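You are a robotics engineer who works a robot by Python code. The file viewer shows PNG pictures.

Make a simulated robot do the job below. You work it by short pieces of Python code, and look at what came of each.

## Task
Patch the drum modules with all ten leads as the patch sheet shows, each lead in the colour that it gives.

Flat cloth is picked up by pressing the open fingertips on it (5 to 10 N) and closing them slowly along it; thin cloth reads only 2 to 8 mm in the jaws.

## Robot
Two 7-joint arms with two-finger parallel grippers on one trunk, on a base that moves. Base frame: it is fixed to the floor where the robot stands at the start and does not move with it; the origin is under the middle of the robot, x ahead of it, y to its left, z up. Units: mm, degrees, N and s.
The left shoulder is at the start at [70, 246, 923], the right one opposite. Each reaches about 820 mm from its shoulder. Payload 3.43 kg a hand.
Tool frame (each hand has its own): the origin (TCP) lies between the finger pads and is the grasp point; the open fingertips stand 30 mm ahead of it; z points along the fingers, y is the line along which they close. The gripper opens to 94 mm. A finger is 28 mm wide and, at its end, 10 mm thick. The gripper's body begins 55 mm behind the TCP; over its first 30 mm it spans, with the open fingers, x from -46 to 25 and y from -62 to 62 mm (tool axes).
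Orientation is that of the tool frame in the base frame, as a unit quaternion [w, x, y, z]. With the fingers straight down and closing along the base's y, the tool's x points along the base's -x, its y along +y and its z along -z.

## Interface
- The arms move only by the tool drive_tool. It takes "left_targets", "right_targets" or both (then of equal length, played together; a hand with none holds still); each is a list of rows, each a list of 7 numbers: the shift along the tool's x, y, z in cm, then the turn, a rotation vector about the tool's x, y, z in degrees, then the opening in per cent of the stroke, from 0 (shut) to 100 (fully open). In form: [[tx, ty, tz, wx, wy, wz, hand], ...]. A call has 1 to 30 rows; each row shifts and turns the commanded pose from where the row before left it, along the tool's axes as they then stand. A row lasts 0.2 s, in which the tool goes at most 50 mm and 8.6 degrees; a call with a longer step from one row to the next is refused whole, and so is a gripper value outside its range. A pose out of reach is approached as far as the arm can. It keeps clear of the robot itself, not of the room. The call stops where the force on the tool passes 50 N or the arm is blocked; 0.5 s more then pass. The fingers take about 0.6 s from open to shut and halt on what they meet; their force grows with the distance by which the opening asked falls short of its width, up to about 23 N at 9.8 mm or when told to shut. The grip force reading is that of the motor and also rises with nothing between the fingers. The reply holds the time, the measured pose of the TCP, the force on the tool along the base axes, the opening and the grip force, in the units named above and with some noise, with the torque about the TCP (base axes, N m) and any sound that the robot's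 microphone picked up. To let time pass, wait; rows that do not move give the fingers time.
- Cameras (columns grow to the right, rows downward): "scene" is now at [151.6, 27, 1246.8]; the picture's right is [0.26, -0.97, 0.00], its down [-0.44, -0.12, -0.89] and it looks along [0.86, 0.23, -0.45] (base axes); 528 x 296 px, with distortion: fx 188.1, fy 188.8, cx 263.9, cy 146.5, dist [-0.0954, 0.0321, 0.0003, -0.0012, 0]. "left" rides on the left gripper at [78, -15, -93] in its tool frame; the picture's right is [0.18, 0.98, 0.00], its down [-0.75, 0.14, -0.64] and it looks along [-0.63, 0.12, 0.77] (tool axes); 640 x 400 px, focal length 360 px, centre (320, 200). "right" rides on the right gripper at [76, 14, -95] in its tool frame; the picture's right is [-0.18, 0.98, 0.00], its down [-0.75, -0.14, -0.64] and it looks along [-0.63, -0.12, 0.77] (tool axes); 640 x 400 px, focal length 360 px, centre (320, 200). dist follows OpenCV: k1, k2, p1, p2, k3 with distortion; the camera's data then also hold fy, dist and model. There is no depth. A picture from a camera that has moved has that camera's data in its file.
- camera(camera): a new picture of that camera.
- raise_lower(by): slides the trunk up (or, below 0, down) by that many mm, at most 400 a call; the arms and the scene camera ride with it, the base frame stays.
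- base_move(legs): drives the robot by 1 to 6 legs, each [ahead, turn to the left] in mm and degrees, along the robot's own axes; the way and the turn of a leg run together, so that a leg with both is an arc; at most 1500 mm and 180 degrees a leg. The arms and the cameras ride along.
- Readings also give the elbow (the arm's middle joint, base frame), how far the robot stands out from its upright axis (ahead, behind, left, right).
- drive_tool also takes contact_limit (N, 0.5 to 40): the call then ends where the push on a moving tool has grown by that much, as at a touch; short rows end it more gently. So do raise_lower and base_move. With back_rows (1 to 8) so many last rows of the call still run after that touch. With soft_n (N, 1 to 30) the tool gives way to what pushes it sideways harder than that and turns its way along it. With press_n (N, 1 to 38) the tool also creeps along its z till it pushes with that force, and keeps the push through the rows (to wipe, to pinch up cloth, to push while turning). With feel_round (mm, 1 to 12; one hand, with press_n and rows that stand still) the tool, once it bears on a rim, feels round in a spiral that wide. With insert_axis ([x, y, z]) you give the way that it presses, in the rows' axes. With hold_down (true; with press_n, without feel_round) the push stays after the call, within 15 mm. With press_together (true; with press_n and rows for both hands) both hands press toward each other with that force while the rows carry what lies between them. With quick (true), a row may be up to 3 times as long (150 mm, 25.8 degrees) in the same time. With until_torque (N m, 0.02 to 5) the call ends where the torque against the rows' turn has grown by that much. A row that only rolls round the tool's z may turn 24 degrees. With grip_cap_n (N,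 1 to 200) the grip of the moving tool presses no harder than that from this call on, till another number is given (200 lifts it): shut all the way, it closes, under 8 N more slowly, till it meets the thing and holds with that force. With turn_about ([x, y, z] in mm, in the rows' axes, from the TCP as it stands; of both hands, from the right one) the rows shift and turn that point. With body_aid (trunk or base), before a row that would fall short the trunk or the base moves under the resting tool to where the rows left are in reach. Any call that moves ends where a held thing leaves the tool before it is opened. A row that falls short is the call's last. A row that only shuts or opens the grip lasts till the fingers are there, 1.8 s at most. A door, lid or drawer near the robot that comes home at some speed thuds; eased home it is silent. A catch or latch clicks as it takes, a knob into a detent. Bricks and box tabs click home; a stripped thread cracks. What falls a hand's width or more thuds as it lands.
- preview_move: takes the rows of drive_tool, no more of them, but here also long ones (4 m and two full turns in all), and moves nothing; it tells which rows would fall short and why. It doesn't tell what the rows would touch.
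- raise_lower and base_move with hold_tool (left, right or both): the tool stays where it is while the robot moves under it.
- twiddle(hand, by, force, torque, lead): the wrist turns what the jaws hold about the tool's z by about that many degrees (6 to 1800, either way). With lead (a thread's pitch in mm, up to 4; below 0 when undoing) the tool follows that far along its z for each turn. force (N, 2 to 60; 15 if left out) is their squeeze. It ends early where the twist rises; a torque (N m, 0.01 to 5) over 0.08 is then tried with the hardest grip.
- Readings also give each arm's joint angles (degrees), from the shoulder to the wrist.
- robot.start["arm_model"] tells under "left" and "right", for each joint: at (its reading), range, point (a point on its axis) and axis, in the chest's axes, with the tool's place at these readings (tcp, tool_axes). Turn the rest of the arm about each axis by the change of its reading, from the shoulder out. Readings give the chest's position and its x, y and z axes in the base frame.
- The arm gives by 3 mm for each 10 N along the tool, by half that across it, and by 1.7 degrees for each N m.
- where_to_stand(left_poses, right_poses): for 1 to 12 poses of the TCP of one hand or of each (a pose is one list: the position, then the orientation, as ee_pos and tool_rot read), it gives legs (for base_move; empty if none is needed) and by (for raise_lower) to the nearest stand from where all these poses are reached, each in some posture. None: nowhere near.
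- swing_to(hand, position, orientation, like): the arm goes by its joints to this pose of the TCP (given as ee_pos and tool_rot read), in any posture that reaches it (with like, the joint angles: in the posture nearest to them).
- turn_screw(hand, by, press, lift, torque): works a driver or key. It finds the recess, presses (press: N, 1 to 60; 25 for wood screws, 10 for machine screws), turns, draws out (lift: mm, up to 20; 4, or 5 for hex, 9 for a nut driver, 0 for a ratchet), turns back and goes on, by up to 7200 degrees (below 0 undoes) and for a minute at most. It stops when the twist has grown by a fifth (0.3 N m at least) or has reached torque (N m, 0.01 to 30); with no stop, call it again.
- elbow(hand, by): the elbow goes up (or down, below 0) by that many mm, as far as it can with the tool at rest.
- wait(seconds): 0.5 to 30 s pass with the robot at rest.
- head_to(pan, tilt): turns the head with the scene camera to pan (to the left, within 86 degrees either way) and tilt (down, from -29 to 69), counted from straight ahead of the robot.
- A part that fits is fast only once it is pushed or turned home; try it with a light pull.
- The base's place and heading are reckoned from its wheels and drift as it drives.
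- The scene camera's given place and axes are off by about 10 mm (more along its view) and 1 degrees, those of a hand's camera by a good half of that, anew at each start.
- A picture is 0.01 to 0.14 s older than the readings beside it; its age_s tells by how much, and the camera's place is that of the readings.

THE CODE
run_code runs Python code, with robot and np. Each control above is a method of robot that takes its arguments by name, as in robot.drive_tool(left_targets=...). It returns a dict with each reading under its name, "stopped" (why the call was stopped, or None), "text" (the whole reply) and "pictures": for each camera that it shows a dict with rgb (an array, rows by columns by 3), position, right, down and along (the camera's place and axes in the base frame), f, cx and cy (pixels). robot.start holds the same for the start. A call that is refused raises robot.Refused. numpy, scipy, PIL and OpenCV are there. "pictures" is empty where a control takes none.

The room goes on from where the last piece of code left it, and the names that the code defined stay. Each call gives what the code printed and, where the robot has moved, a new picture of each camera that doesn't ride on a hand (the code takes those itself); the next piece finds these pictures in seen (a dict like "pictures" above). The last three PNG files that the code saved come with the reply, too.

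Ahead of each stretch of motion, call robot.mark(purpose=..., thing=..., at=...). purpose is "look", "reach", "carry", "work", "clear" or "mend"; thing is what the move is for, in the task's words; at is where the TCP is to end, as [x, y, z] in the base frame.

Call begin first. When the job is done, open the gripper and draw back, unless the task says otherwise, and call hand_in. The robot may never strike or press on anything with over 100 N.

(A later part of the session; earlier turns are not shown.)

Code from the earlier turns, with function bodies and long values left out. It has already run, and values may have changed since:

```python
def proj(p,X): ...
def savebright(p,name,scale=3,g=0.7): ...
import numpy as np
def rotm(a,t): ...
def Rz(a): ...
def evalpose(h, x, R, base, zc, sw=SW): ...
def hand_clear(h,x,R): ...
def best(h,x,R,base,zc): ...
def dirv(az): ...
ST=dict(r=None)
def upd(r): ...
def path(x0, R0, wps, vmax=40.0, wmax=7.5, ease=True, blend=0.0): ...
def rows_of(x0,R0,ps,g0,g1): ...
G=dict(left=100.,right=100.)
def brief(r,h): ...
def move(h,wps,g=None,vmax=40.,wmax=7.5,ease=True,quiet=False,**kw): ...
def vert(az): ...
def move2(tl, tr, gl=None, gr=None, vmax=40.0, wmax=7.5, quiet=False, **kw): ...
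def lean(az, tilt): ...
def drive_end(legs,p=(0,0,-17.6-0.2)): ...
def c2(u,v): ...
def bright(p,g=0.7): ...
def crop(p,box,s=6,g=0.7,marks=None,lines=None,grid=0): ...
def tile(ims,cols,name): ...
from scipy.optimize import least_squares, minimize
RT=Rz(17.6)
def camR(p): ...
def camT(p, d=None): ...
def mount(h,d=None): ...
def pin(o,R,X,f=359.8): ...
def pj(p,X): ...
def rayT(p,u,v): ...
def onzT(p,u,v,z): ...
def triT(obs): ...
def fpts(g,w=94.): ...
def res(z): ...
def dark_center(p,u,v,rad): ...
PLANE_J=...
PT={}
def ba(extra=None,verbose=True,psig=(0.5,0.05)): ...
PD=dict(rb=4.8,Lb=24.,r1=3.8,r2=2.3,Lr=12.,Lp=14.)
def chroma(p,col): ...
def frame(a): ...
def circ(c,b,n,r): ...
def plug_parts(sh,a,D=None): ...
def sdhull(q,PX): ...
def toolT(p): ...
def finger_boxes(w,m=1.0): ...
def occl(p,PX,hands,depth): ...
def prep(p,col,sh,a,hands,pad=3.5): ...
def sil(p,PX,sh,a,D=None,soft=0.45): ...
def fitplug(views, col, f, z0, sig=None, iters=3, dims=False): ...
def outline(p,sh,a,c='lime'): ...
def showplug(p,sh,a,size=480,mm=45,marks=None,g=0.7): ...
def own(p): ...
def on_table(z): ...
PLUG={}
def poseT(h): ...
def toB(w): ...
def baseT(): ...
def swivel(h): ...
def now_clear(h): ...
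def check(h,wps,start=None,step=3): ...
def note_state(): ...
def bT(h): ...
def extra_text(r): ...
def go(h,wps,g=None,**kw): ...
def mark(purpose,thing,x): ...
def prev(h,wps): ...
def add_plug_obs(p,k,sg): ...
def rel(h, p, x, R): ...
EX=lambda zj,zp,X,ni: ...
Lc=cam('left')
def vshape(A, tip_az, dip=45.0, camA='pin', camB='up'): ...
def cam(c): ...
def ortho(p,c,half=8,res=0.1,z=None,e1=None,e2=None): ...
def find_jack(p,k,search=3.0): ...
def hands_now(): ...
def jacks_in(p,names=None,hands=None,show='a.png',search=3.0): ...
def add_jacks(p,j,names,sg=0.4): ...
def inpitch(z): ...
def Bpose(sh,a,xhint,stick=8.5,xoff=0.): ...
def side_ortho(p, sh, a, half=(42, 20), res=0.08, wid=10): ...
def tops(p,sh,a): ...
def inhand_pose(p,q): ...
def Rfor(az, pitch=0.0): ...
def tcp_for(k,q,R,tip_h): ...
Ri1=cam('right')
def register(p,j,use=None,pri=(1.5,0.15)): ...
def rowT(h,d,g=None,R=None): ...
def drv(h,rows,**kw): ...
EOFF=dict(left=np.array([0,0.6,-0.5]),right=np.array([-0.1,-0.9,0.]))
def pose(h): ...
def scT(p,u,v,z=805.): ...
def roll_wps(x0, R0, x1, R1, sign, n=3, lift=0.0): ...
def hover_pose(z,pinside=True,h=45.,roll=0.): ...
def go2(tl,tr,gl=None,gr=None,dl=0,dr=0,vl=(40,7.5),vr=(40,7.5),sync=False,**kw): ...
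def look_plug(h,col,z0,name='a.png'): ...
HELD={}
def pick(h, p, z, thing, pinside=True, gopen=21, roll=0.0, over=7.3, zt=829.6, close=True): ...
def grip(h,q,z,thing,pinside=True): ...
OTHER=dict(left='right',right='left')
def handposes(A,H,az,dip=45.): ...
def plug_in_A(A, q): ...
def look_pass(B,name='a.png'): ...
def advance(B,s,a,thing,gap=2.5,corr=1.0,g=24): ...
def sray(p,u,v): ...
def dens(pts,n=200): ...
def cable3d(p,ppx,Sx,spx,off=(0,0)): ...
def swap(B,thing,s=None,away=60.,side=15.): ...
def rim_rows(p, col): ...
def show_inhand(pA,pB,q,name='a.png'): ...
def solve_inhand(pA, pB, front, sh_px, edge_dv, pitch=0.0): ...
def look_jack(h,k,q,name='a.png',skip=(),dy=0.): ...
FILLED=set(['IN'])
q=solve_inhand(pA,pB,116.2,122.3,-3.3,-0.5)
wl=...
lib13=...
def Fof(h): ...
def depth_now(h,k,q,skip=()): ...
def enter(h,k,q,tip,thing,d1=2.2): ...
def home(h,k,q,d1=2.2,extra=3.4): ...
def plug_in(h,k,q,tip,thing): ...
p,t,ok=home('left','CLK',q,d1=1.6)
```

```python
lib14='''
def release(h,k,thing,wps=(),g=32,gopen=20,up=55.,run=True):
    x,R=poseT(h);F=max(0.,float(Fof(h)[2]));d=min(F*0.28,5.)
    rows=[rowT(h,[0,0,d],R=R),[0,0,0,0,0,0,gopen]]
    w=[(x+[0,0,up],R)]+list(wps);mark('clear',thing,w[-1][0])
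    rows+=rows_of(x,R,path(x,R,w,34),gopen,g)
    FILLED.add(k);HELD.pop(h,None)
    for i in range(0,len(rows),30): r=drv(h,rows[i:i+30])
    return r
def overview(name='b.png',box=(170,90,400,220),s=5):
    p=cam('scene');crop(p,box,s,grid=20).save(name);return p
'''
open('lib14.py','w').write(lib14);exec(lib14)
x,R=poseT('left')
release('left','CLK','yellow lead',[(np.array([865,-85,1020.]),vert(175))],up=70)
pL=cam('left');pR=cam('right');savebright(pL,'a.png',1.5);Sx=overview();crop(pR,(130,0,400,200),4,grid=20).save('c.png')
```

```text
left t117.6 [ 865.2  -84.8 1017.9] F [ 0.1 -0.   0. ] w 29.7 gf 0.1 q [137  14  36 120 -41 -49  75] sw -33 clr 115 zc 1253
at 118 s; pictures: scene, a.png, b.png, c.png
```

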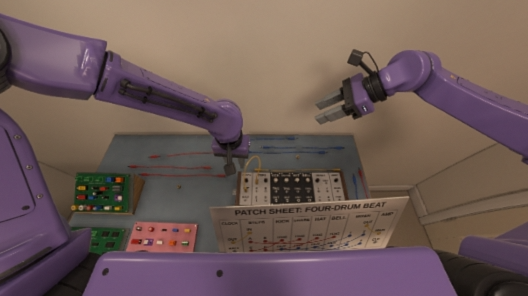

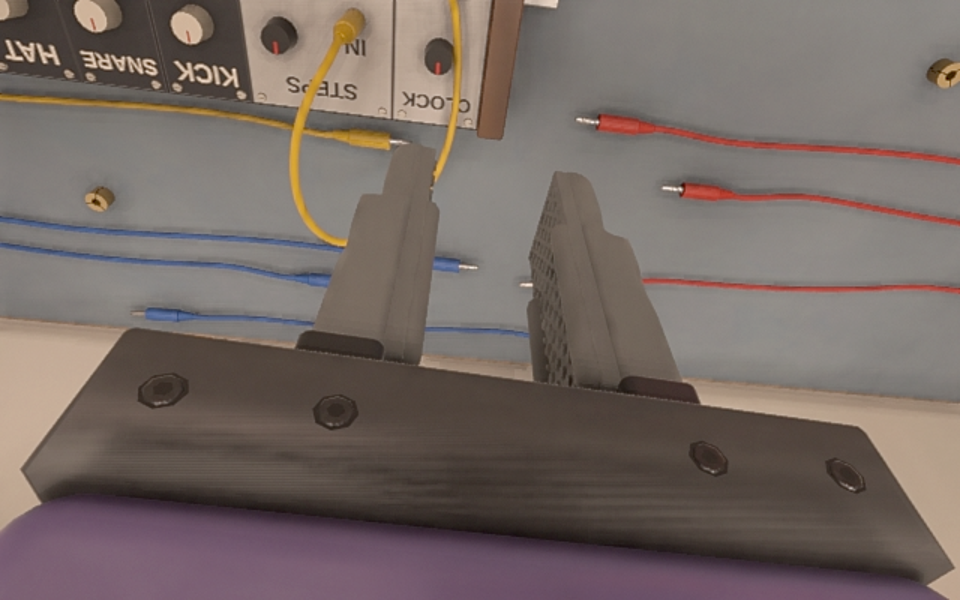

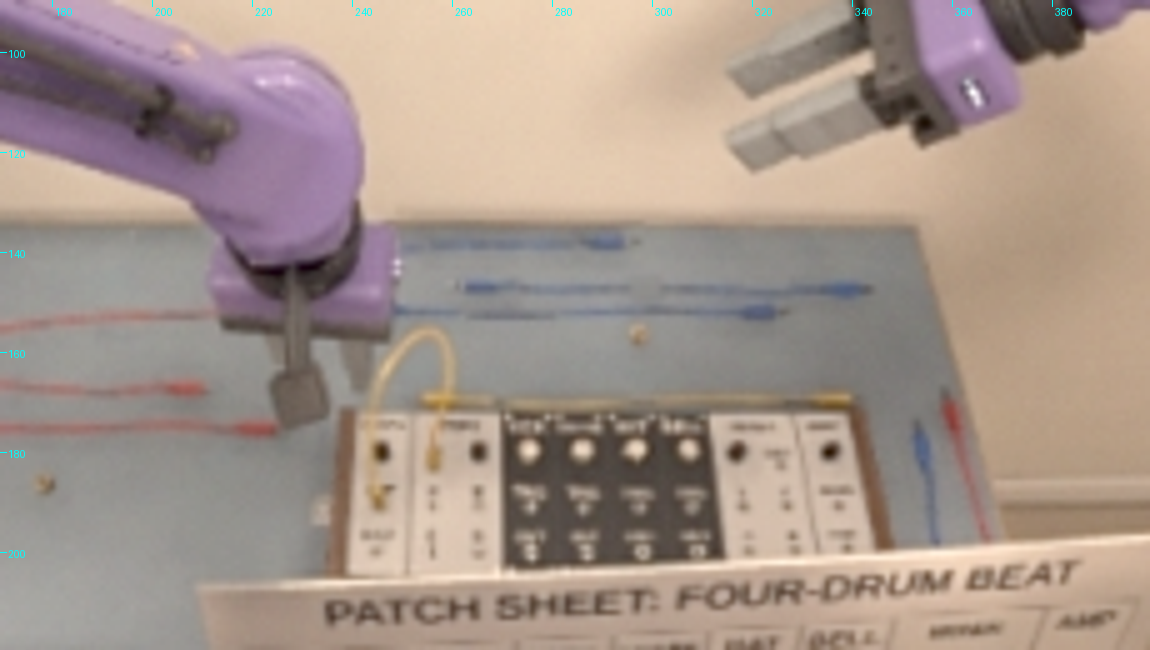

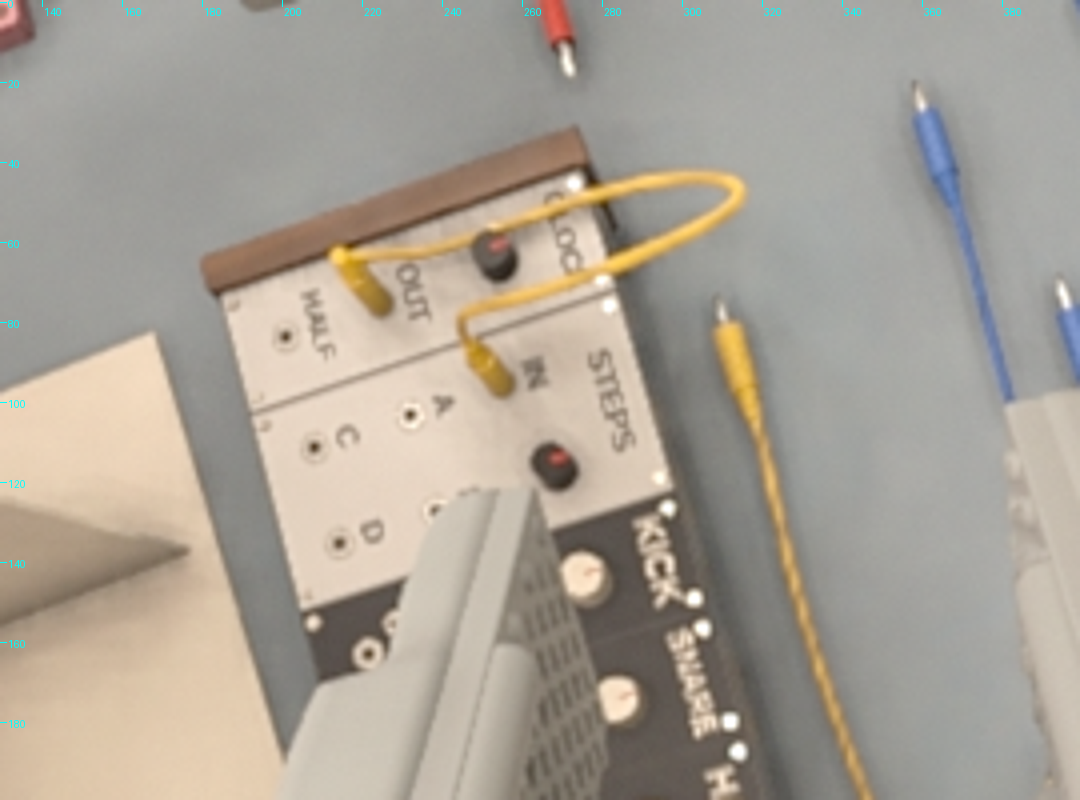

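```python
def curve3d(p1,px1,p2,px2):
    SR=[rayT(p2,u,v) for u,v in dens(px2,300)];out=[]
    for u,v in px1:
        o,d=rayT(p1,u,v);b=None
        for o2,d2 in SR:
            n=np.cross(d,d2);dist=abs((o2-o)@n)/np.linalg.norm(n);t=np.cross(o2-o,d2)@n/(n@n)
            if b is None or dist<b[0]: b=(dist,o+t*d)
        out.append(b)
    return out
f15=lambda P_:[(u/1.5-.5+.33,v/1.5-.5+.33) for u,v in P_]
r1=[(130+u/4-.5,v/4-.5) for u,v in [(465,345),(462,315),(500,298),(600,273),(690,235),(742,190)]]
r2=[(130+u/4-.5,v/4-.5) for u,v in [(742,190),(715,177),(650,182),(560,210),(480,238),(400,253),(340,256)]]
for d,X in curve3d(pL,f15([(325,65),(312,90),(297,140),(295,180),(305,220),(325,240)]),pR,r1)+curve3d(pL,f15([(440,175),(453,130),(457,60),(455,5)]),pR,r2): print(round(d,1),X)
print('case far edge',onzT(Ri1,419,100,843.5),onzT(Ri1,417,230,843.5))
b,zc=baseT()
def rep(h,x,R):
    e=evalpose(h,np.array(x,float),R,b,zc)
    if e is None: return '--'
    Q,sw,m,c,El=e;ok=(c>10)&(m>4)
    return '%d..%d c%d'%(sw[ok].min(),sw[ok].max(),c[ok].max()) if ok.any() else 'x'
for u in (930,980,1030):
    print('left pick u',u,[(v,rep('left',[u,v,830],vert(90))) for v in (-150,-200,-230,-260,-290,-320)])
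for k in ['KO','SO','HO','BO','KT','HT','M1','MO']:
    print('left ins',k,rep('left',PT[k]+[0,0,41],vert(200)),'| right ins',rep('right',PT[k]+[0,0,41],vert(120)))
for k in ['A','C','B','D','M4','MAIN']: print('right ins',k,rep('right',PT[k]+[0,0,41],vert(120)))
```

```text
0.0 [ 859.95 -148.6   899.05]
0.0 [ 866.31 -151.57  909.83]
0.0 [ 882.99 -156.67  918.8 ]
0.1 [ 899.75 -159.01  919.9 ]
0.1 [ 919.81 -157.61  917.6 ]
0.1 [ 934.02 -151.71  910.7 ]
0.1 [ 923.84 -102.86  855.32]
0.2 [900.84 -97.83 849.63]
0.2 [865.84 -98.35 852.33]
0.1 [ 840.65 -100.68  864.09]
case far edge [ 900.71 -153.03  843.5 ] [ 899.04 -241.74  843.5 ]
left pick u 930 [(-150, '-119..-18 c105'), (-200, '-119..-24 c83'), (-230, '-119..-36 c64'), (-260, '-119..-42 c49'), (-290, '-119..-59 c28'), (-320, 'x')]
left pick u 980 [(-150, '-119..-12 c85'), (-200, '-119..-24 c67'), (-230, '-119..-36 c48'), (-260, '-119..-48 c28'), (-290, 'x'), (-320, '--')]
left pick u 1030 [(-150, '-119..-12 c35'), (-200, '-119..-29 c35'), (-230, 'x'), (-260, '--'), (-290, '--'), (-320, '--')]
left ins KO -119..-29 c20 | right ins 18..78 c20
left ins SO -119..-42 c19 | right ins 12..84 c19
left ins HO -119..-54 c18 | right ins 6..84 c18
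left ins BO -108..-72 c18 | right ins 0..72 c18
left ins KT -119..-29 c54 | right ins 12..78 c54
left ins HT -119..-54 c52 | right ins 0..90 c52
left ins M1 x | right ins -12..84 c51
left ins MO -- | right ins -18..108 c80
right ins A 24..78 c55
right ins C 29..78 c21
right ins B 18..78 c55
right ins D 24..78 c20
right ins M4 -18..54 c16
right ins MAIN -24..96 c49
at 118 s; pictures: none, as the robot has not moved
```

```python
lib15='''
def pick(h,p,z,thing,pinside=True,gopen=21,roll=0.,over=7.3,zt=829.6,close=True,dz=0.):
    sh,a=on_table(z);xt,Rt=toolT(p);xf,_=poseT(h)
    R=rotm(a,np.radians(roll))@vert(z[2] if pinside else z[2]+180)
    low=(gopen*0.47+9)*abs(np.sin(np.radians(roll)))
    x=sh+(14-over)*a-R[:,2]*(25.2+low)
    d=x-xt;d[2]=zt-30+low+30*np.cos(np.radians(roll))+dz-(xf[2]+EOFF[h][2])
    x1=xf+d;mark('reach',thing,x1)
    up=-R[:,2]
    ps=path(xf,Rt,[(x1+up*16,R)],22,7.5,ease=False)+[(x1+up*6,R,1),(x1+up*1.5,R,1),(x1,R,1)]
    rows=rows_of(xf,Rt,ps,G[h],gopen)+[[0,0,0,0,0,0,gopen]]
    r=drv(h,rows);q=cam(h)
    if not close or Fof(h)[2]>8:
        crop(q,(255,70,395,230),4,grid=20).save('a.png');print('NOT CLOSED');return q
    return grip(h,q,z,thing,pinside,depth=25.3+low)
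def grip(h,q,z,thing,pinside=True,depth=25.3):
    col=thing[0];x,R=toolT(q)
    zz,e=fitplug([(q,own(q))],col,on_table,z,iters=4);sh,a=on_table(zz)
    o=R.T@(camT(q)[0]-x);s=R.T@(sh-x);s=o+(s-o)*(depth-o[2])/(s[2]-o[2])
    print('in hand',s,'axis',R.T@a,'rms',round(e,3))
    F=Fof(h)
    r=drv(h,[[0,0,-max(0,F[2]-1)*0.03,0,0,0,12],[0,0,0,0,0,0,0]])
    HELD[h]=dict(s=np.array([s[0],0,depth]),sg=1 if pinside else -1,col=col)
    c=cam(h);tile([crop(q,(255,70,395,230),4,grid=20),crop(c,(255,70,395,230),4,grid=20)],2,'a.png');return c
'''
open('lib15.py','w').write(lib15);exec(lib15)
xh,Rh=hover_pose(PLUG['y2R'],pinside=False,h=50,roll=-6)
wr=[(xh+[0,10,90],Rh),(xh,Rh)]
wl=[(np.array([950,-150,1040.]),vert(90))]
check('right',wr,step=5);prev('right',wr);prev('left',wl)
mark('reach','second yellow lead',xh)
go2(wl,wr,gl=32,gr=30)
pP,zP=look_plug('right','y',PLUG['y2R'])
```

```text
0 [ 929. -351. 1156.] hand 134 swivel ik (-24, 114) clear (-24, 114) maxc 108
5 [ 930. -468. 1004.] hand 114 swivel ik (-36, 114) clear (-36, 114) maxc 108
9 [ 930. -504.  880.] hand 84 swivel ik (-42, 114) clear (-42, 114) maxc 85
right preview: every row is in reach
left preview: every row is in reach
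left t120.5 [ 950.2 -148.3 1039.6] F [-1.2  0.4 -0.3] w 29.7 gf 0.0 q [116  15  57  95 -44 -76  -2] sw -55 clr 112 zc 1254
right t120.5 [ 930.6 -505.5  880.4] F [0.3 0.2 1. ] w 28.1 gf 0.1 q [ 92  60  57  97  70  75 -74] sw 69 clr 62 zc 1254
plug [ 924.09 -498.78  -91.27] rms 0.049 moved [ 1.39 -1.09  0.18]
at 121 s; pictures: scene, a.png
```

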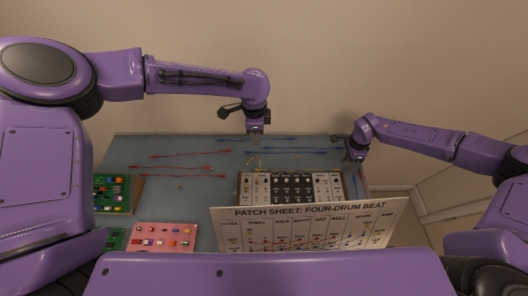

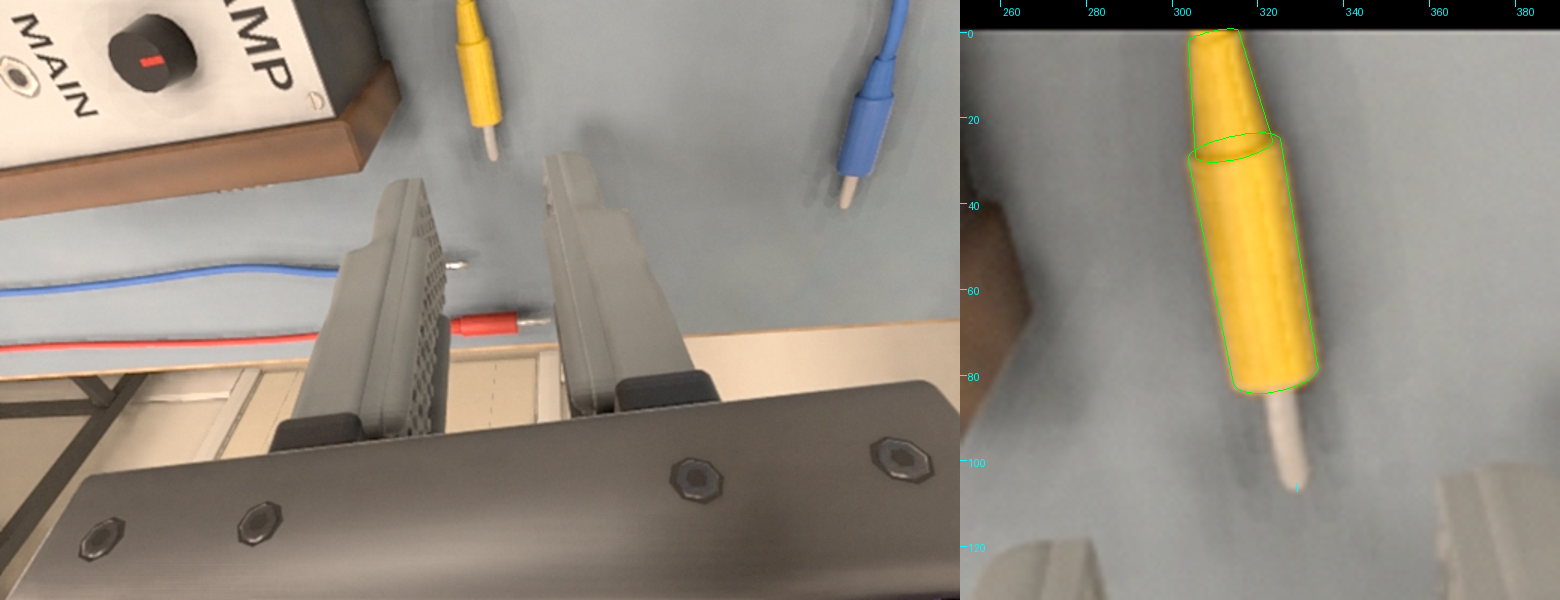

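```python
c=pick('right',pP,zP,'yellow lead, second',pinside=False,gopen=19,roll=-6,over=7)
if 7<ST['r']['right_width']<10.5:
    x,R=poseT('right');x1=x+[36,-70,1.0];R1=Rz(12)@R
    mark('carry','second yellow lead',x1)
    go('right',[(x+[14,-18,7],R),(x+[32,-60,7],R1),(x1,R1)],vmax=22)
    crop(cam('right'),(200,30,440,230),3).save('c.png')
    Sx=overview()
```

```text
right t121.8 [ 924.5 -504.5  832.1] F [-1.   0.4  2.3] w 17.5 gf 0.0 q [ 86  57  57  93  71  69 -72] sw 67 clr 47 zc 1248
in hand [ 6.07  0.91 27.17] axis [-1.  0. -0.] rms 0.048
right t122.6 [ 924.6 -504.6  831.8] F [-0.6 -0.2  0.6] w 9.0 gf 22.9 q [ 86  57  57  93  71  69 -72] sw 67 clr 47 zc 1248
right t124.0 [ 961.7 -575.   832.6] F [-1.2  0.6 -0.9] w 9.0 gf 23.1 q [ 86  56  57  79  77  70 -99] sw 63 clr 45 zc 1249
at 124 s; pictures: scene, a.png, c.png, b.png
```

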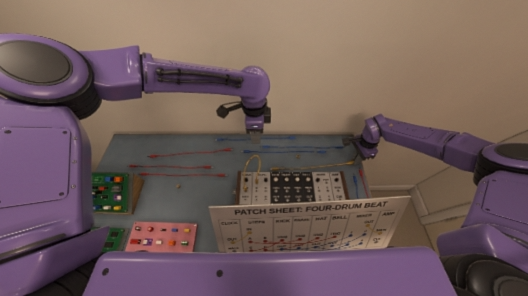

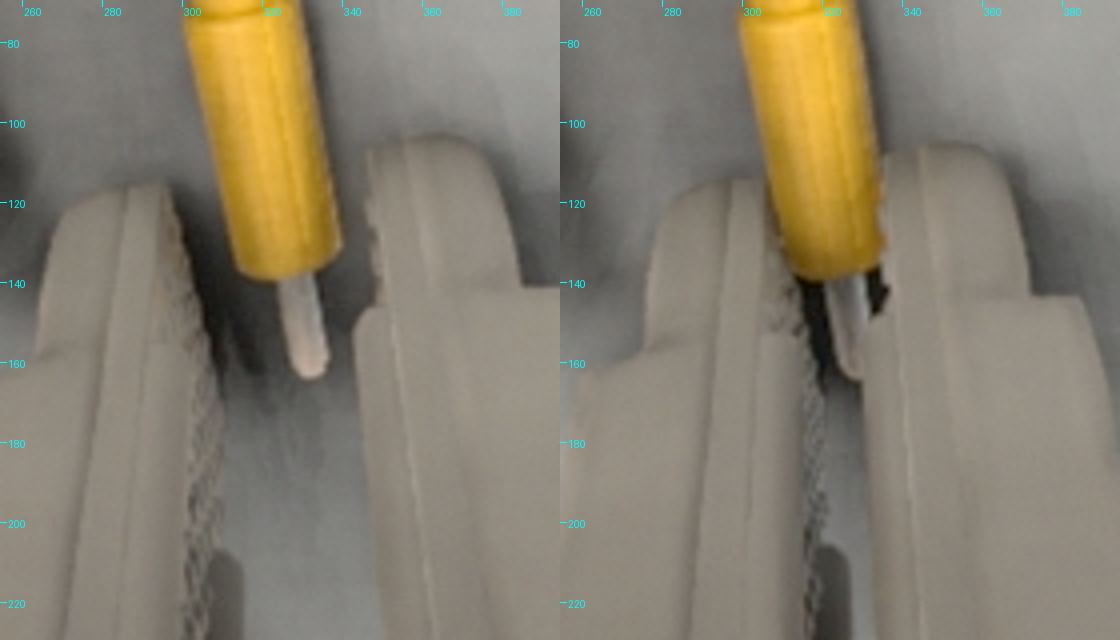

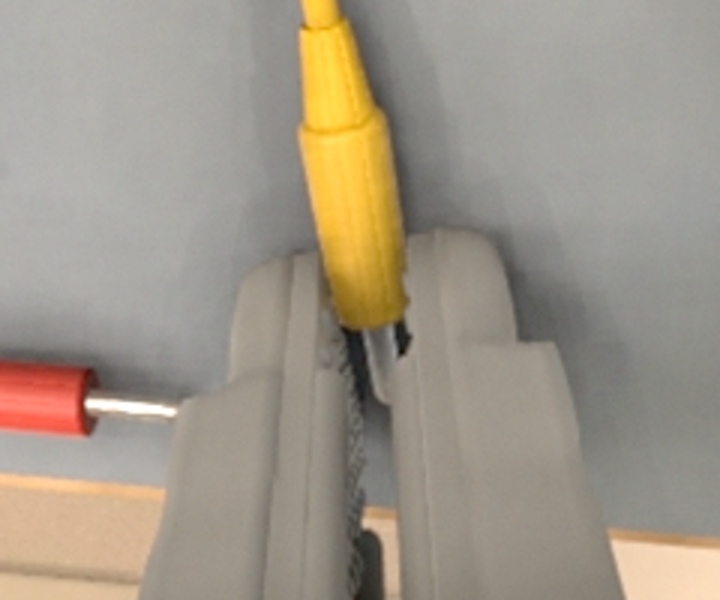

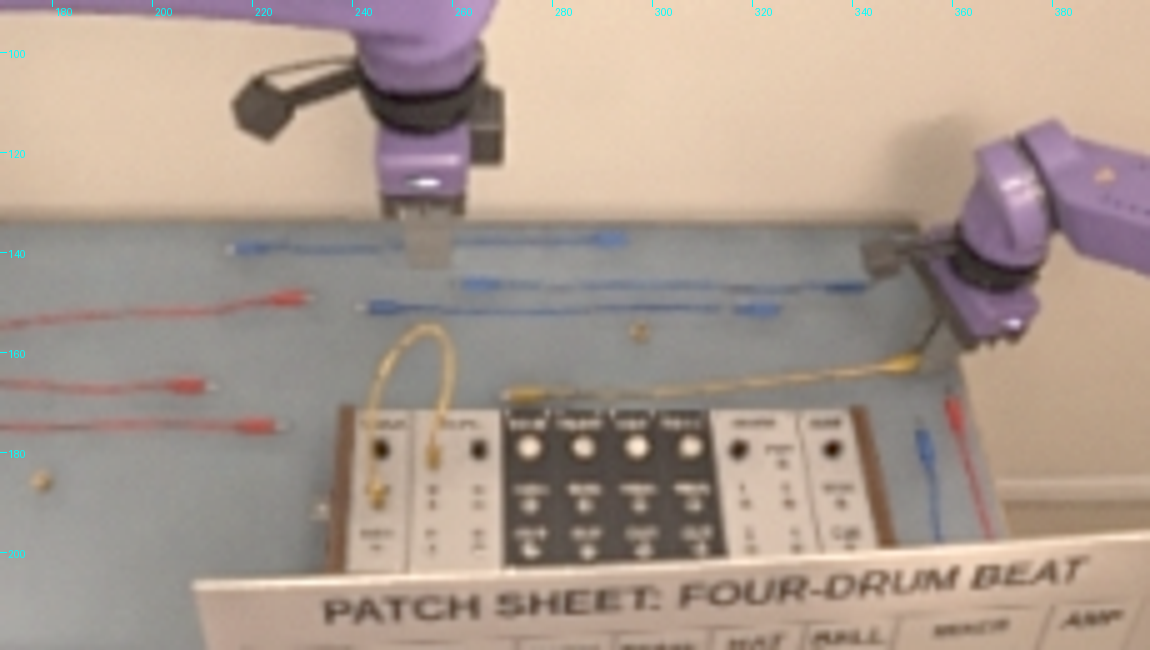

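```python
drv('right',[[0,0,0,0,0,0,19]]);HELD.pop('right',None)
pa=scT(Sx,170+507/5-.5,90+396/5-.5)+(PT['s_brass2']-scT(Sx,170+641/5-.5,90+333/5-.5,806));print(pa)
zP=np.array([931,-208,90.])
xh,Rh=hover_pose(zP,h=50,roll=4)
a,n,RA,RB=vshape('left',88)
x,R=poseT('right')
wr=[(x+R[:,2]*-50,R),(np.array([960,-480,1050.]),lean(92,20)),(np.array([960,-390,1200.]),RB)]
wl=[(xh+[4,-4,70],Rh),(xh,Rh)]
print(Rh[:,2]);prev('left',wl);prev('right',wr)
mark('reach','second yellow lead',xh)
go2(wl,wr,gl=30,gr=45)
pP,zP=look_plug('left','y',zP)
```

```text
right t124.6 [ 961.7 -575.1  832.6] F [0.3 0.1 0.5] w 17.9 gf 0.1 q [ 86  56  57  79  77  70 -99] sw 63 clr 45 zc 1249
[ 930.68 -206.25  805.66]
[-0.07  0.   -1.  ]
left preview: every row is in reach
right preview: every row is in reach
left t127.6 [ 934.4 -202.8  882. ] F [ 0.6  0.2 -0.7] w 28.7 gf 0.0 q [ 96   0  52  78 -52 -65  -4] sw -57 clr 93 zc 1249
right t127.6 [ 958.4 -391.2 1200.5] F [ 0.5 -0.2  0.3] w 41.7 gf 0.0 q [110  70  80 103 112  85 -84] sw 89 clr 88 zc 1249
plug [ 929.87 -209.82   92.52] rms 0.094 moved [-1.13 -1.82  2.52]
at 128 s; pictures: scene, a.png
```

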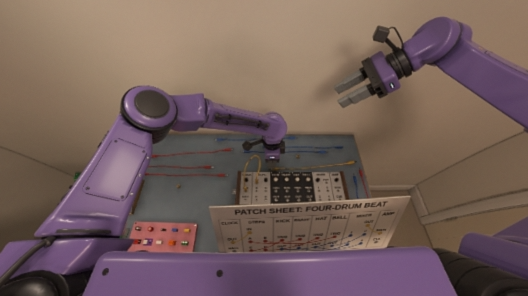

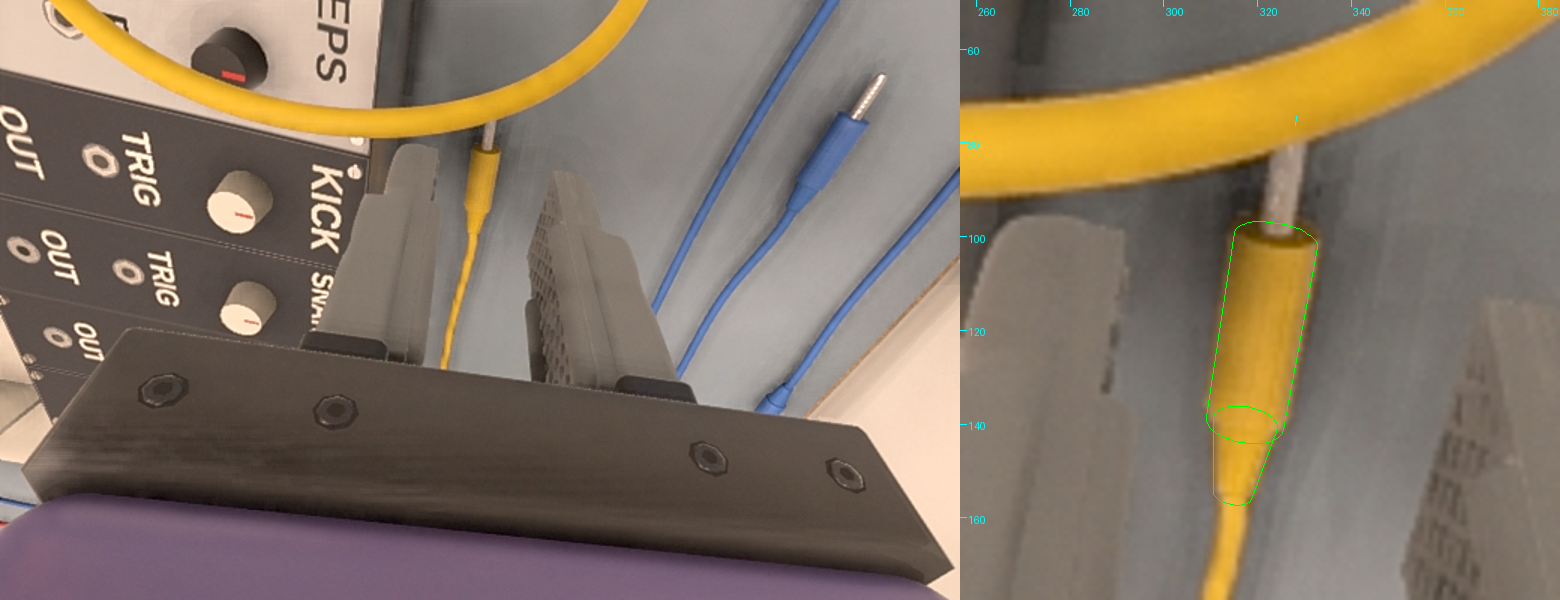

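```python
G['left']=19
c=pick('left',pP,zP,'yellow lead, second',gopen=19,roll=4)
```

```text
left t129.0 [ 932.2 -200.6  832. ] F [-1.3  1.1  5.9] w 17.6 gf 0.1 q [ 89  -3  48  72 -54 -61  -5] sw -56 clr 76 zc 1249
in hand [-8.2  -0.54 26.55] axis [ 1.   -0.01  0.  ] rms 0.146
left t129.6 [ 932.5 -200.7  831.9] F [-0.2 -0.4 -0.3] w 9.1 gf 22.8 q [ 89  -2  50  72 -55 -62  -4] sw -57 clr 77 zc 1250
at 130 s; pictures: scene, a.png
```

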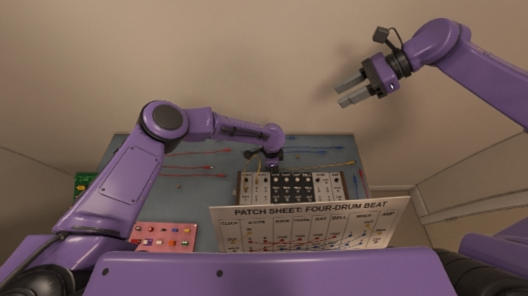

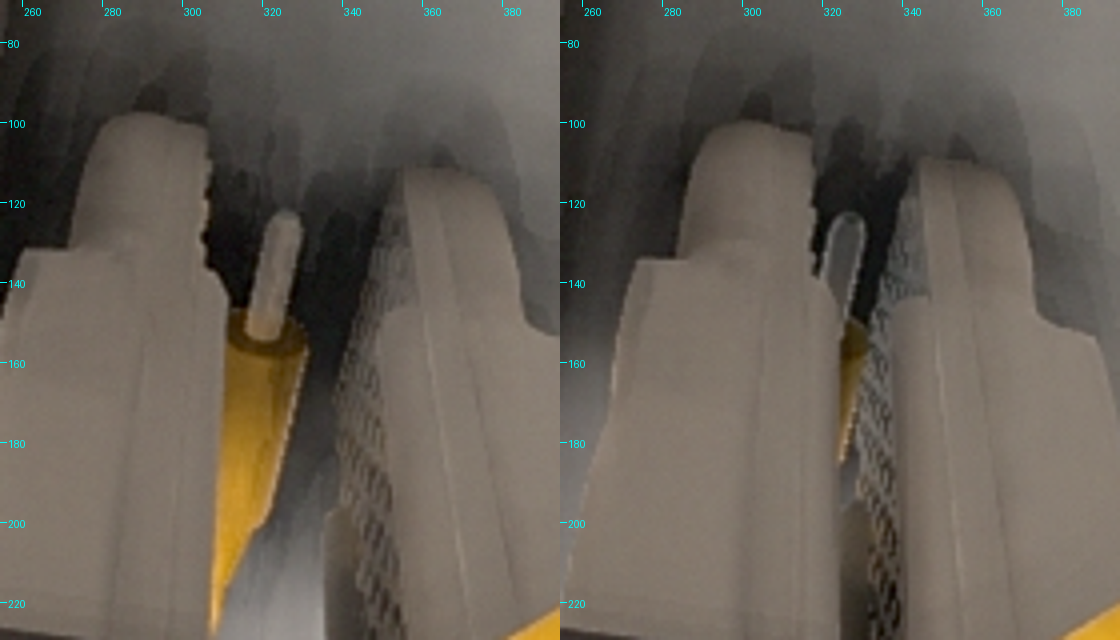

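```python
def shoulder_from_tip(p,row,depth,sg=1):
    x,R=toolT(p);a,b,n=frame(R[:,0]*sg)
    f=lambda s:(pj(p,circ(x+R@[s[0],0,depth]+a*13.9,b,n,0.95))[:,1].min() if sg>0 else pj(p,circ(x+R@[s[0],0,depth]+a*13.9,b,n,0.95))[:,1].max())-row
    return float(least_squares(f,[0.]).x[0])
print(shoulder_from_tip(c,122.3,26.5),shoulder_from_tip(Lc,125,26.2),shoulder_from_tip(Lc,125,25))
HELD['left']['s'][0]=shoulder_from_tip(c,122.3,26.5)
def present(A,H,az,thing,via=None,gB=48,dB=0,viaB=(),dip=45.,back=55.):
    B=OTHER[A];a,n,(xA,RA),(xB,RB)=handposes(A,H,az,dip);x,R=poseT(A)
    wA=(via if via is not None else [(x+[0,0,60],R)])+[(xA,RA)];wB=list(viaB)+[(xB-back*a,RB)]
    prev(A,wA);prev(B,wB);mark('carry',thing,xA)
    if A=='left': go2(wA,wB,gl=0,gr=gB,dr=dB,vl=(32,7.5))
    else: go2(wB,wA,gl=gB,gr=0,dl=dB,vr=(32,7.5))
    return look_pass(B)
x,R=poseT('left')
pB,s_,a_=present('left',[945,-200,1150],88,'second yellow lead',via=[(x+[5,-8,90],R)],dB=7)
Sx=overview(box=(170,60,400,220),s=4)
```

```text
-5.816535767073555 -6.852684201718221 -6.209465638495125
left preview: every row is in reach
right preview: every row is in reach
left t132.7 [ 947.2 -177.  1165.3] F [-0.1  0.1  1.2] w 9.1 gf 23.1 q [106  41  79 104 -35 -58 -25] sw -80 clr 111 zc 1248
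right t132.7 [ 943.1 -266.7 1217.9] F [-0.4  0.3  0.6] w 45.1 gf 0.0 q [111  56  83 108 113  71 -62] sw 85 clr 80 zc 1248
offset [-0.88  0.94] rms 0.101 in taker [-0.49  0.29 96.12] [-0.  0.  1.]
at 136 s; pictures: scene, a.png, b.png
```

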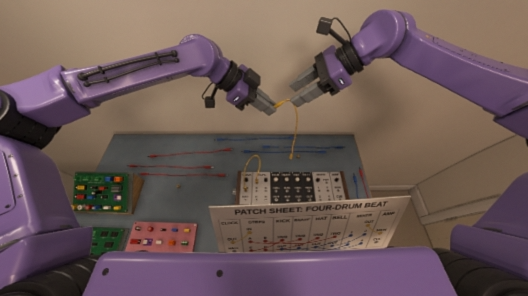

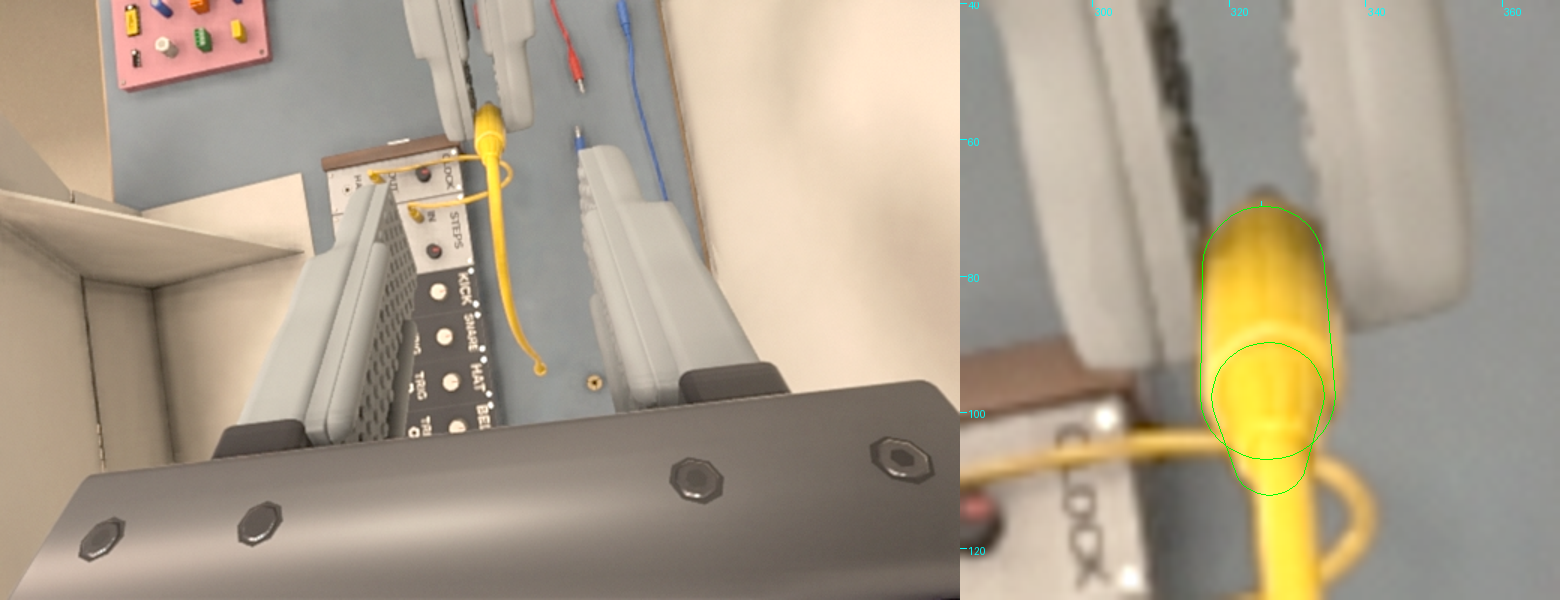

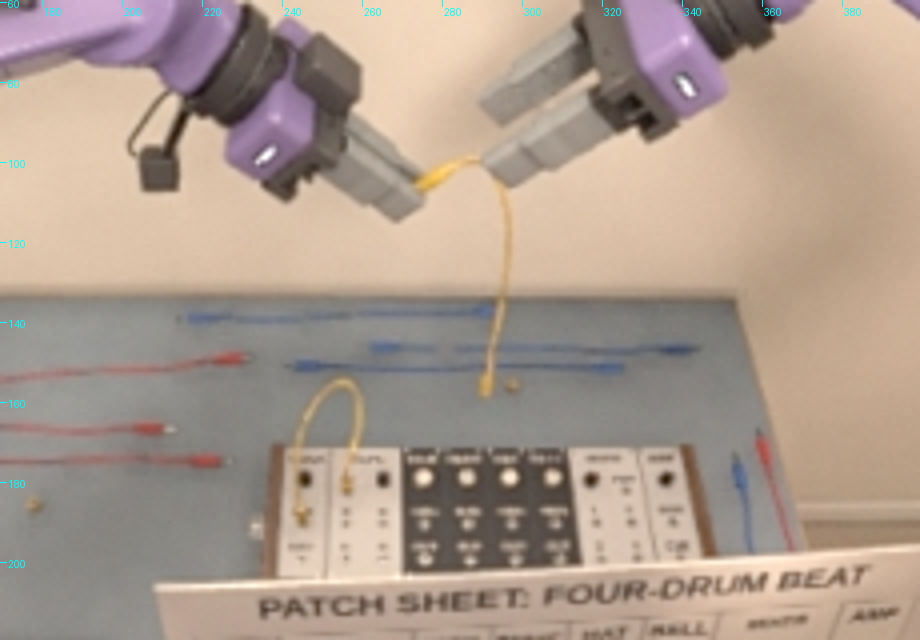

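```python
advance('right',s_,a_,'second yellow lead',gap=2.2,g=26)
pB,s2,a2=look_pass('right',name='b.png')
x,R=poseT('right');ib=R.T@(s2-x)
if abs(ib[0])<4 and abs(ib[1])<2.5 and np.abs(Fof('right')).max()<3:
    pA,pB=swap('right','second yellow lead',s2)
    print(rim_rows(pB,'y'));show_inhand(pA,pB,[0,41,0])
```

```text
right t137.4 [ 946.  -227.1 1178.7] F [-1.   0.4 -0.2] w 24.2 gf 0.0 q [107  51  81 109 112  62 -56] sw 83 clr 73 zc 1248
offset [-0.09  0.11] rms 0.132 in taker [-0.14 -0.43 40.49] [0. 0. 1.]
right t138.4 [ 945.2 -226.7 1178.5] F [ 1.3  0.1 -0.1] w 8.6 gf 23.3 q [107  51  81 109 111  62 -56] sw 83 clr 73 zc 1248
left t140.1 [ 948.2 -124.4 1196. ] F [-0.8  0.4  0.3] w 29.9 gf 0.0 q [110  49  80 105 -28 -66 -27] sw -82 clr 109 zc 1248
right t140.1 [ 944.6 -226.7 1177.9] F [ 0.1  0.2 -0.3] w 8.6 gf 23.6 q [107  51  81 109 112  62 -56] sw 83 clr 73 zc 1248
(np.float64(119.77546682791865), 326)
A finger marks [[297.6720759034771, 144.58212710719172], [329.6927544430994, 149.87131272445438], [299.938080120877, 120.88171748859233], [328.8134143049168, 125.87888490630512]] A shoulder [317.58 117.72] B rims [111.67 118.82 152.4  172.2 ]
at 140 s; pictures: scene, b.png, a.png
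```

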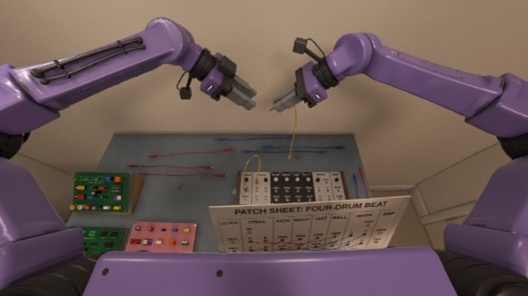

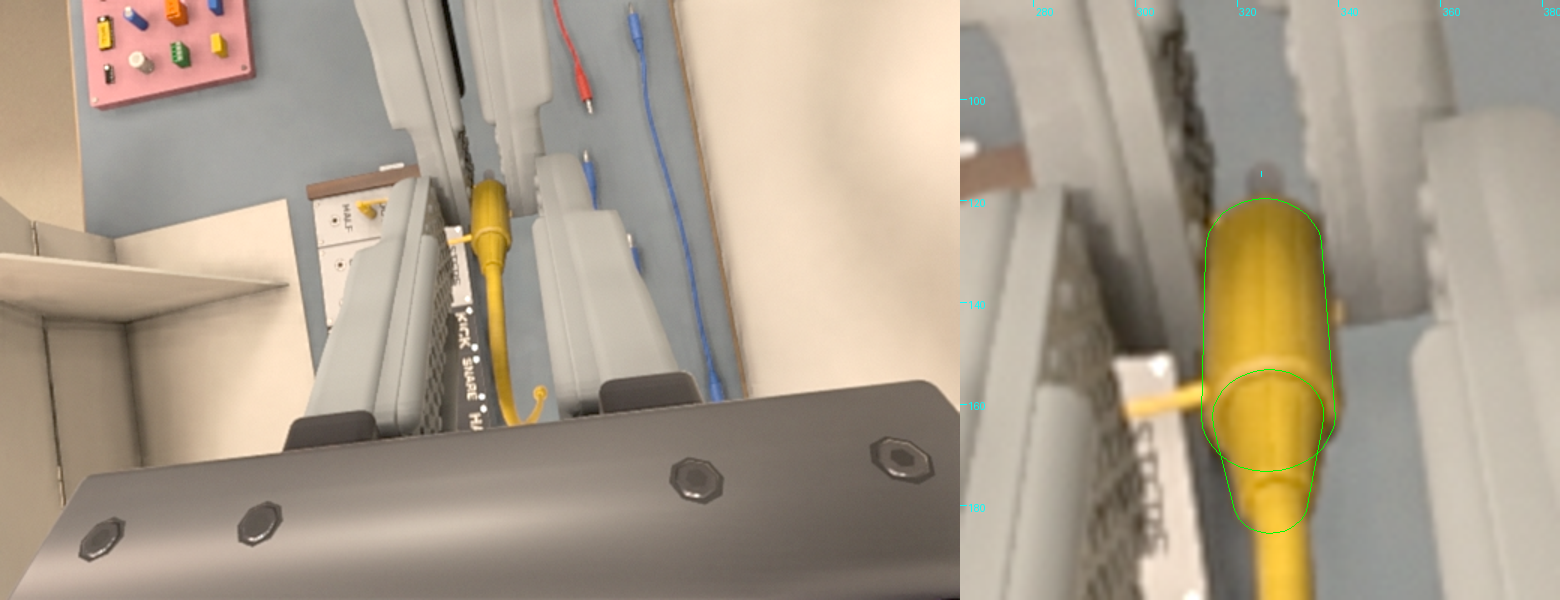

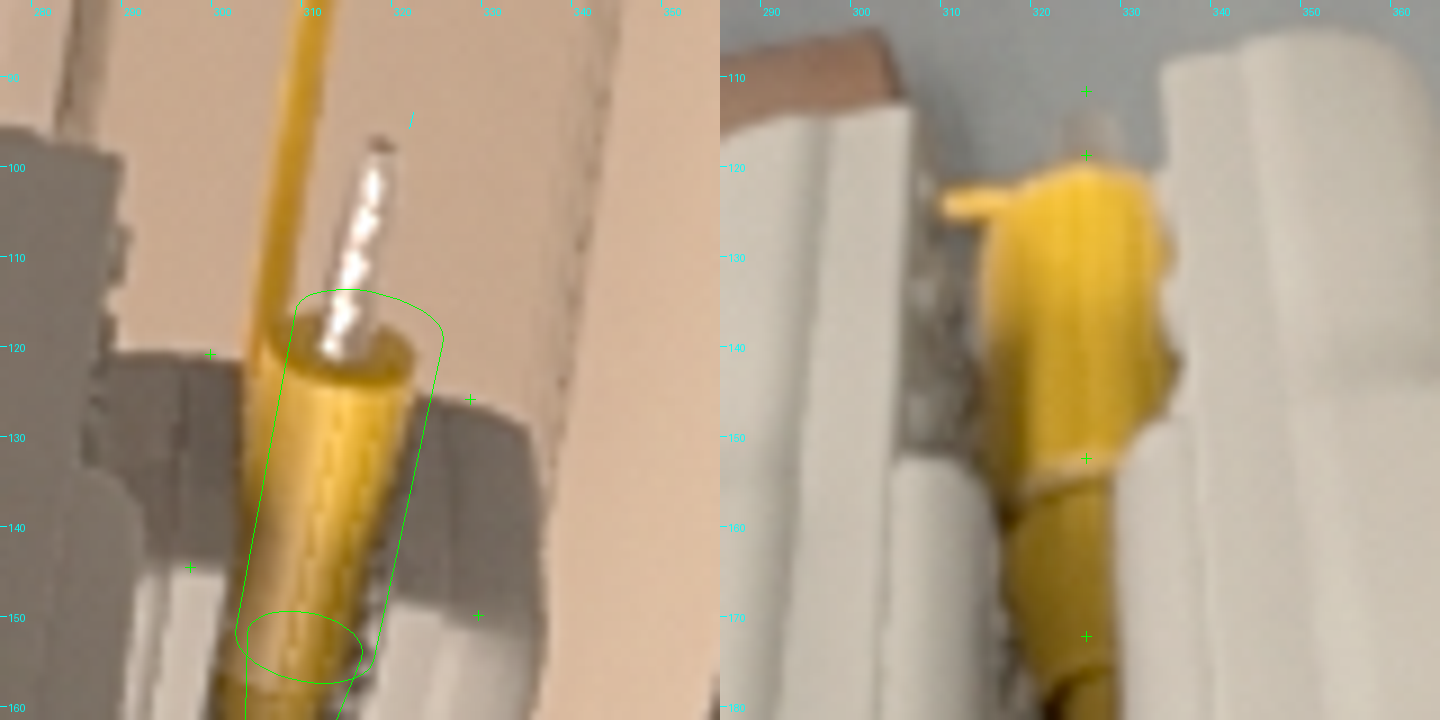

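```python
def solve_inhand(pA,pB,rims,sh_px,edge_dv,pitch=0.,ps=1.0):
    d=EOFF[pB['c']]-EOFF[pA['c']];rims=np.array([np.nan if r is None else r for r in rims],float);k=~np.isnan(rims);w=np.array([.6,.3,.6,.6])
    def f(z):
        s,a=inhand_pose(pB,z);return np.r_[((tops(pB,s,a)-rims)/w)[k],(pj(pA,s+d)[0,1]+edge_dv-sh_px)/0.6,(z[2]-pitch)/ps]
    s=least_squares(f,[0,40,pitch]);print('in hand',s.x,'res',s.fun);return [float(v) for v in s.x]
q=solve_inhand(pA,pB,[112.7,119.6,154.7,175.7],119.9,0.4)
Ri=Rfor(170,q[2])
wr=[(np.array([935,-205,1195.]),lean(125,20)),(np.array([925,-180,1190.]),Ri)]
wl=[(np.array([955,-10,1190.]),poseT('left')[1]),(np.array([975,45,1100.]),lean(75,-15))]
prev('left',wl);prev('right',wr)
mark('carry','second yellow lead to MIXER OUT',tcp_for('MO',q,Ri,9))
go2(wl,wr,gl=32,gr=0,dr=2,vr=(25,7))
pL=cam('left');savebright(pL,'a.png',1.5);Sx=overview(box=(170,60,400,220),s=4)
```

```text
in hand [ 0.15 39.89  0.91] res [-1.04  0.97  0.08 -0.92  0.19  0.91]
left preview: every row is in reach
right preview: every row is in reach
left t144.0 [ 974.2   44.7 1102.4] F [ 0.  -0.5  0.4] w 29.9 gf 0.1 q [110  55  72  99 -37 -96 -36] sw -80 clr 75 zc 1248
right t144.0 [ 925.1 -179.6 1189.8] F [ 0.2  0.2 -0.8] w 8.6 gf 22.6 q [ 125   18   72   94   91  100 -132] sw 60 clr 94 zc 1248
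at 146 s; pictures: scene, a.png, b.png
```

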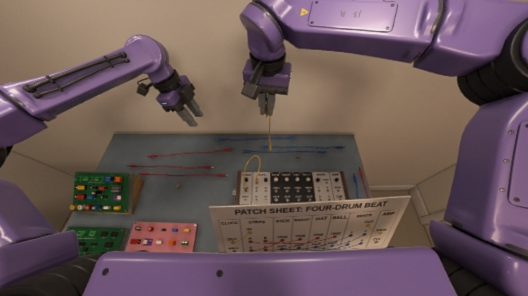

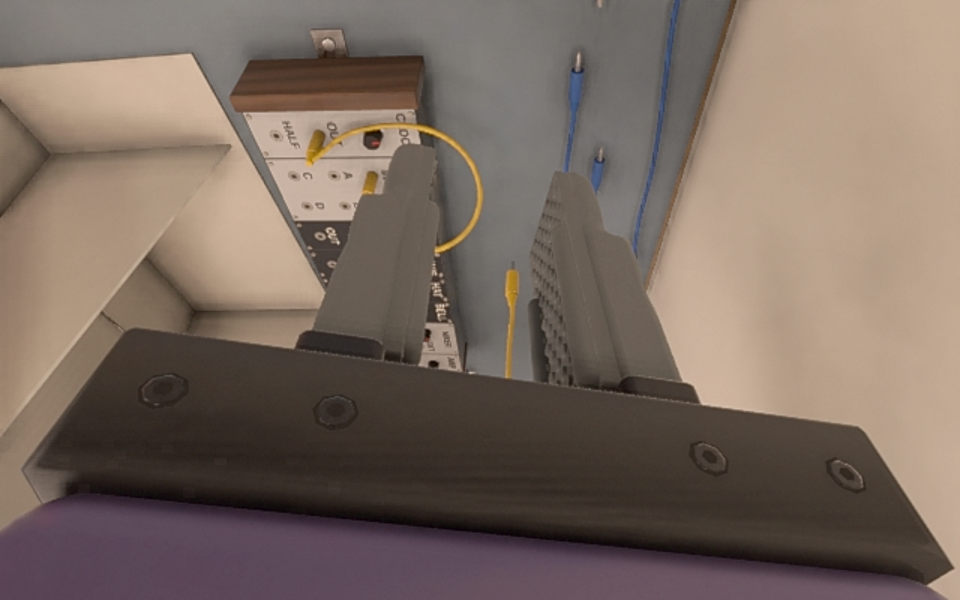

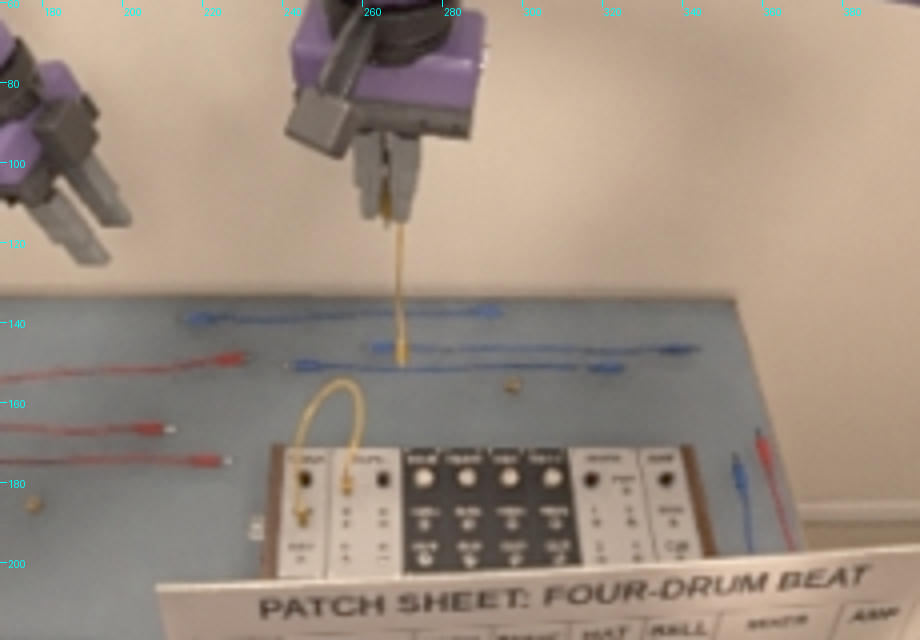

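```python
def sc_cal(Sx,pairs):
    return np.mean([proj(Sx,RT@np.array(X,float))[0]-np.array(px) for X,px in pairs],0)
def tri_sc(p,px,Sx,spx,off):
    o,d=rayT(p,*px);o2,d2=sray(Sx,spx[0]+off[0],spx[1]+off[1]);n=np.cross(d,d2)
    return o+d*(np.cross(o2-o,d2)@n/(n@n)),abs((o2-o)@n)/np.linalg.norm(n)
off=sc_cal(Sx,[(PT['s_brass2'],(170+513/4-.5,60+385/4-.5))]);print(off)
print(tri_sc(pL,(512/1.5-.17,282/1.5-.17),Sx,(170+402/4-.5,60+355/4-.5),off))
```

```text
[0.68 0.89]
(array([ 968.  , -201.85,  914.66]), np.float64(4.947483433065254))
at 146 s; pictures: none, as the robot has not moved
```

```python
xh=tcp_for('MO',q,Ri,9)
w=[(np.array([945,-140,1118.]),Ri),(np.array([938,-165,1090.]),Ri),(np.array([905,-270,1055.]),Ri),(np.array([870,-370,990.]),Ri),(xh+[2,4,32],Ri),(xh,Ri)]
prev('right',w)
go('right',w,vmax=24)
pJ,tip,j=look_jack('right','MO',q);Sx=overview();savebright(cam('left'),'c.png',1.5)
```

```text
right preview: every row is in reach
right t151.2 [ 848.7 -414.3  907.6] F [-0.5  0.7 -0.2] w 8.6 gf 23.1 q [ 110   58   40  125   59   66 -122] sw 67 clr 47 zc 1248
{'M2': ([-0.9, 1.8], 0.77), 'MAIN': ([-0.9, 1.8], 0.59)}
aim MO [-0.8  1.7] 0.64
used ['M2', 'MAIN', 'MO'] e [ 0.86 -1.69 -0.04 -0.04 -0.    0.03] rms 0.09 tip-jack [ 0.3  -1.01  7.82] axis [ 0.    0.01 -1.  ] front row 121.0 model [112.1 119.9 154.8 175.2]
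at 155 s; pictures: scene, a.png, b.png, c.png
```

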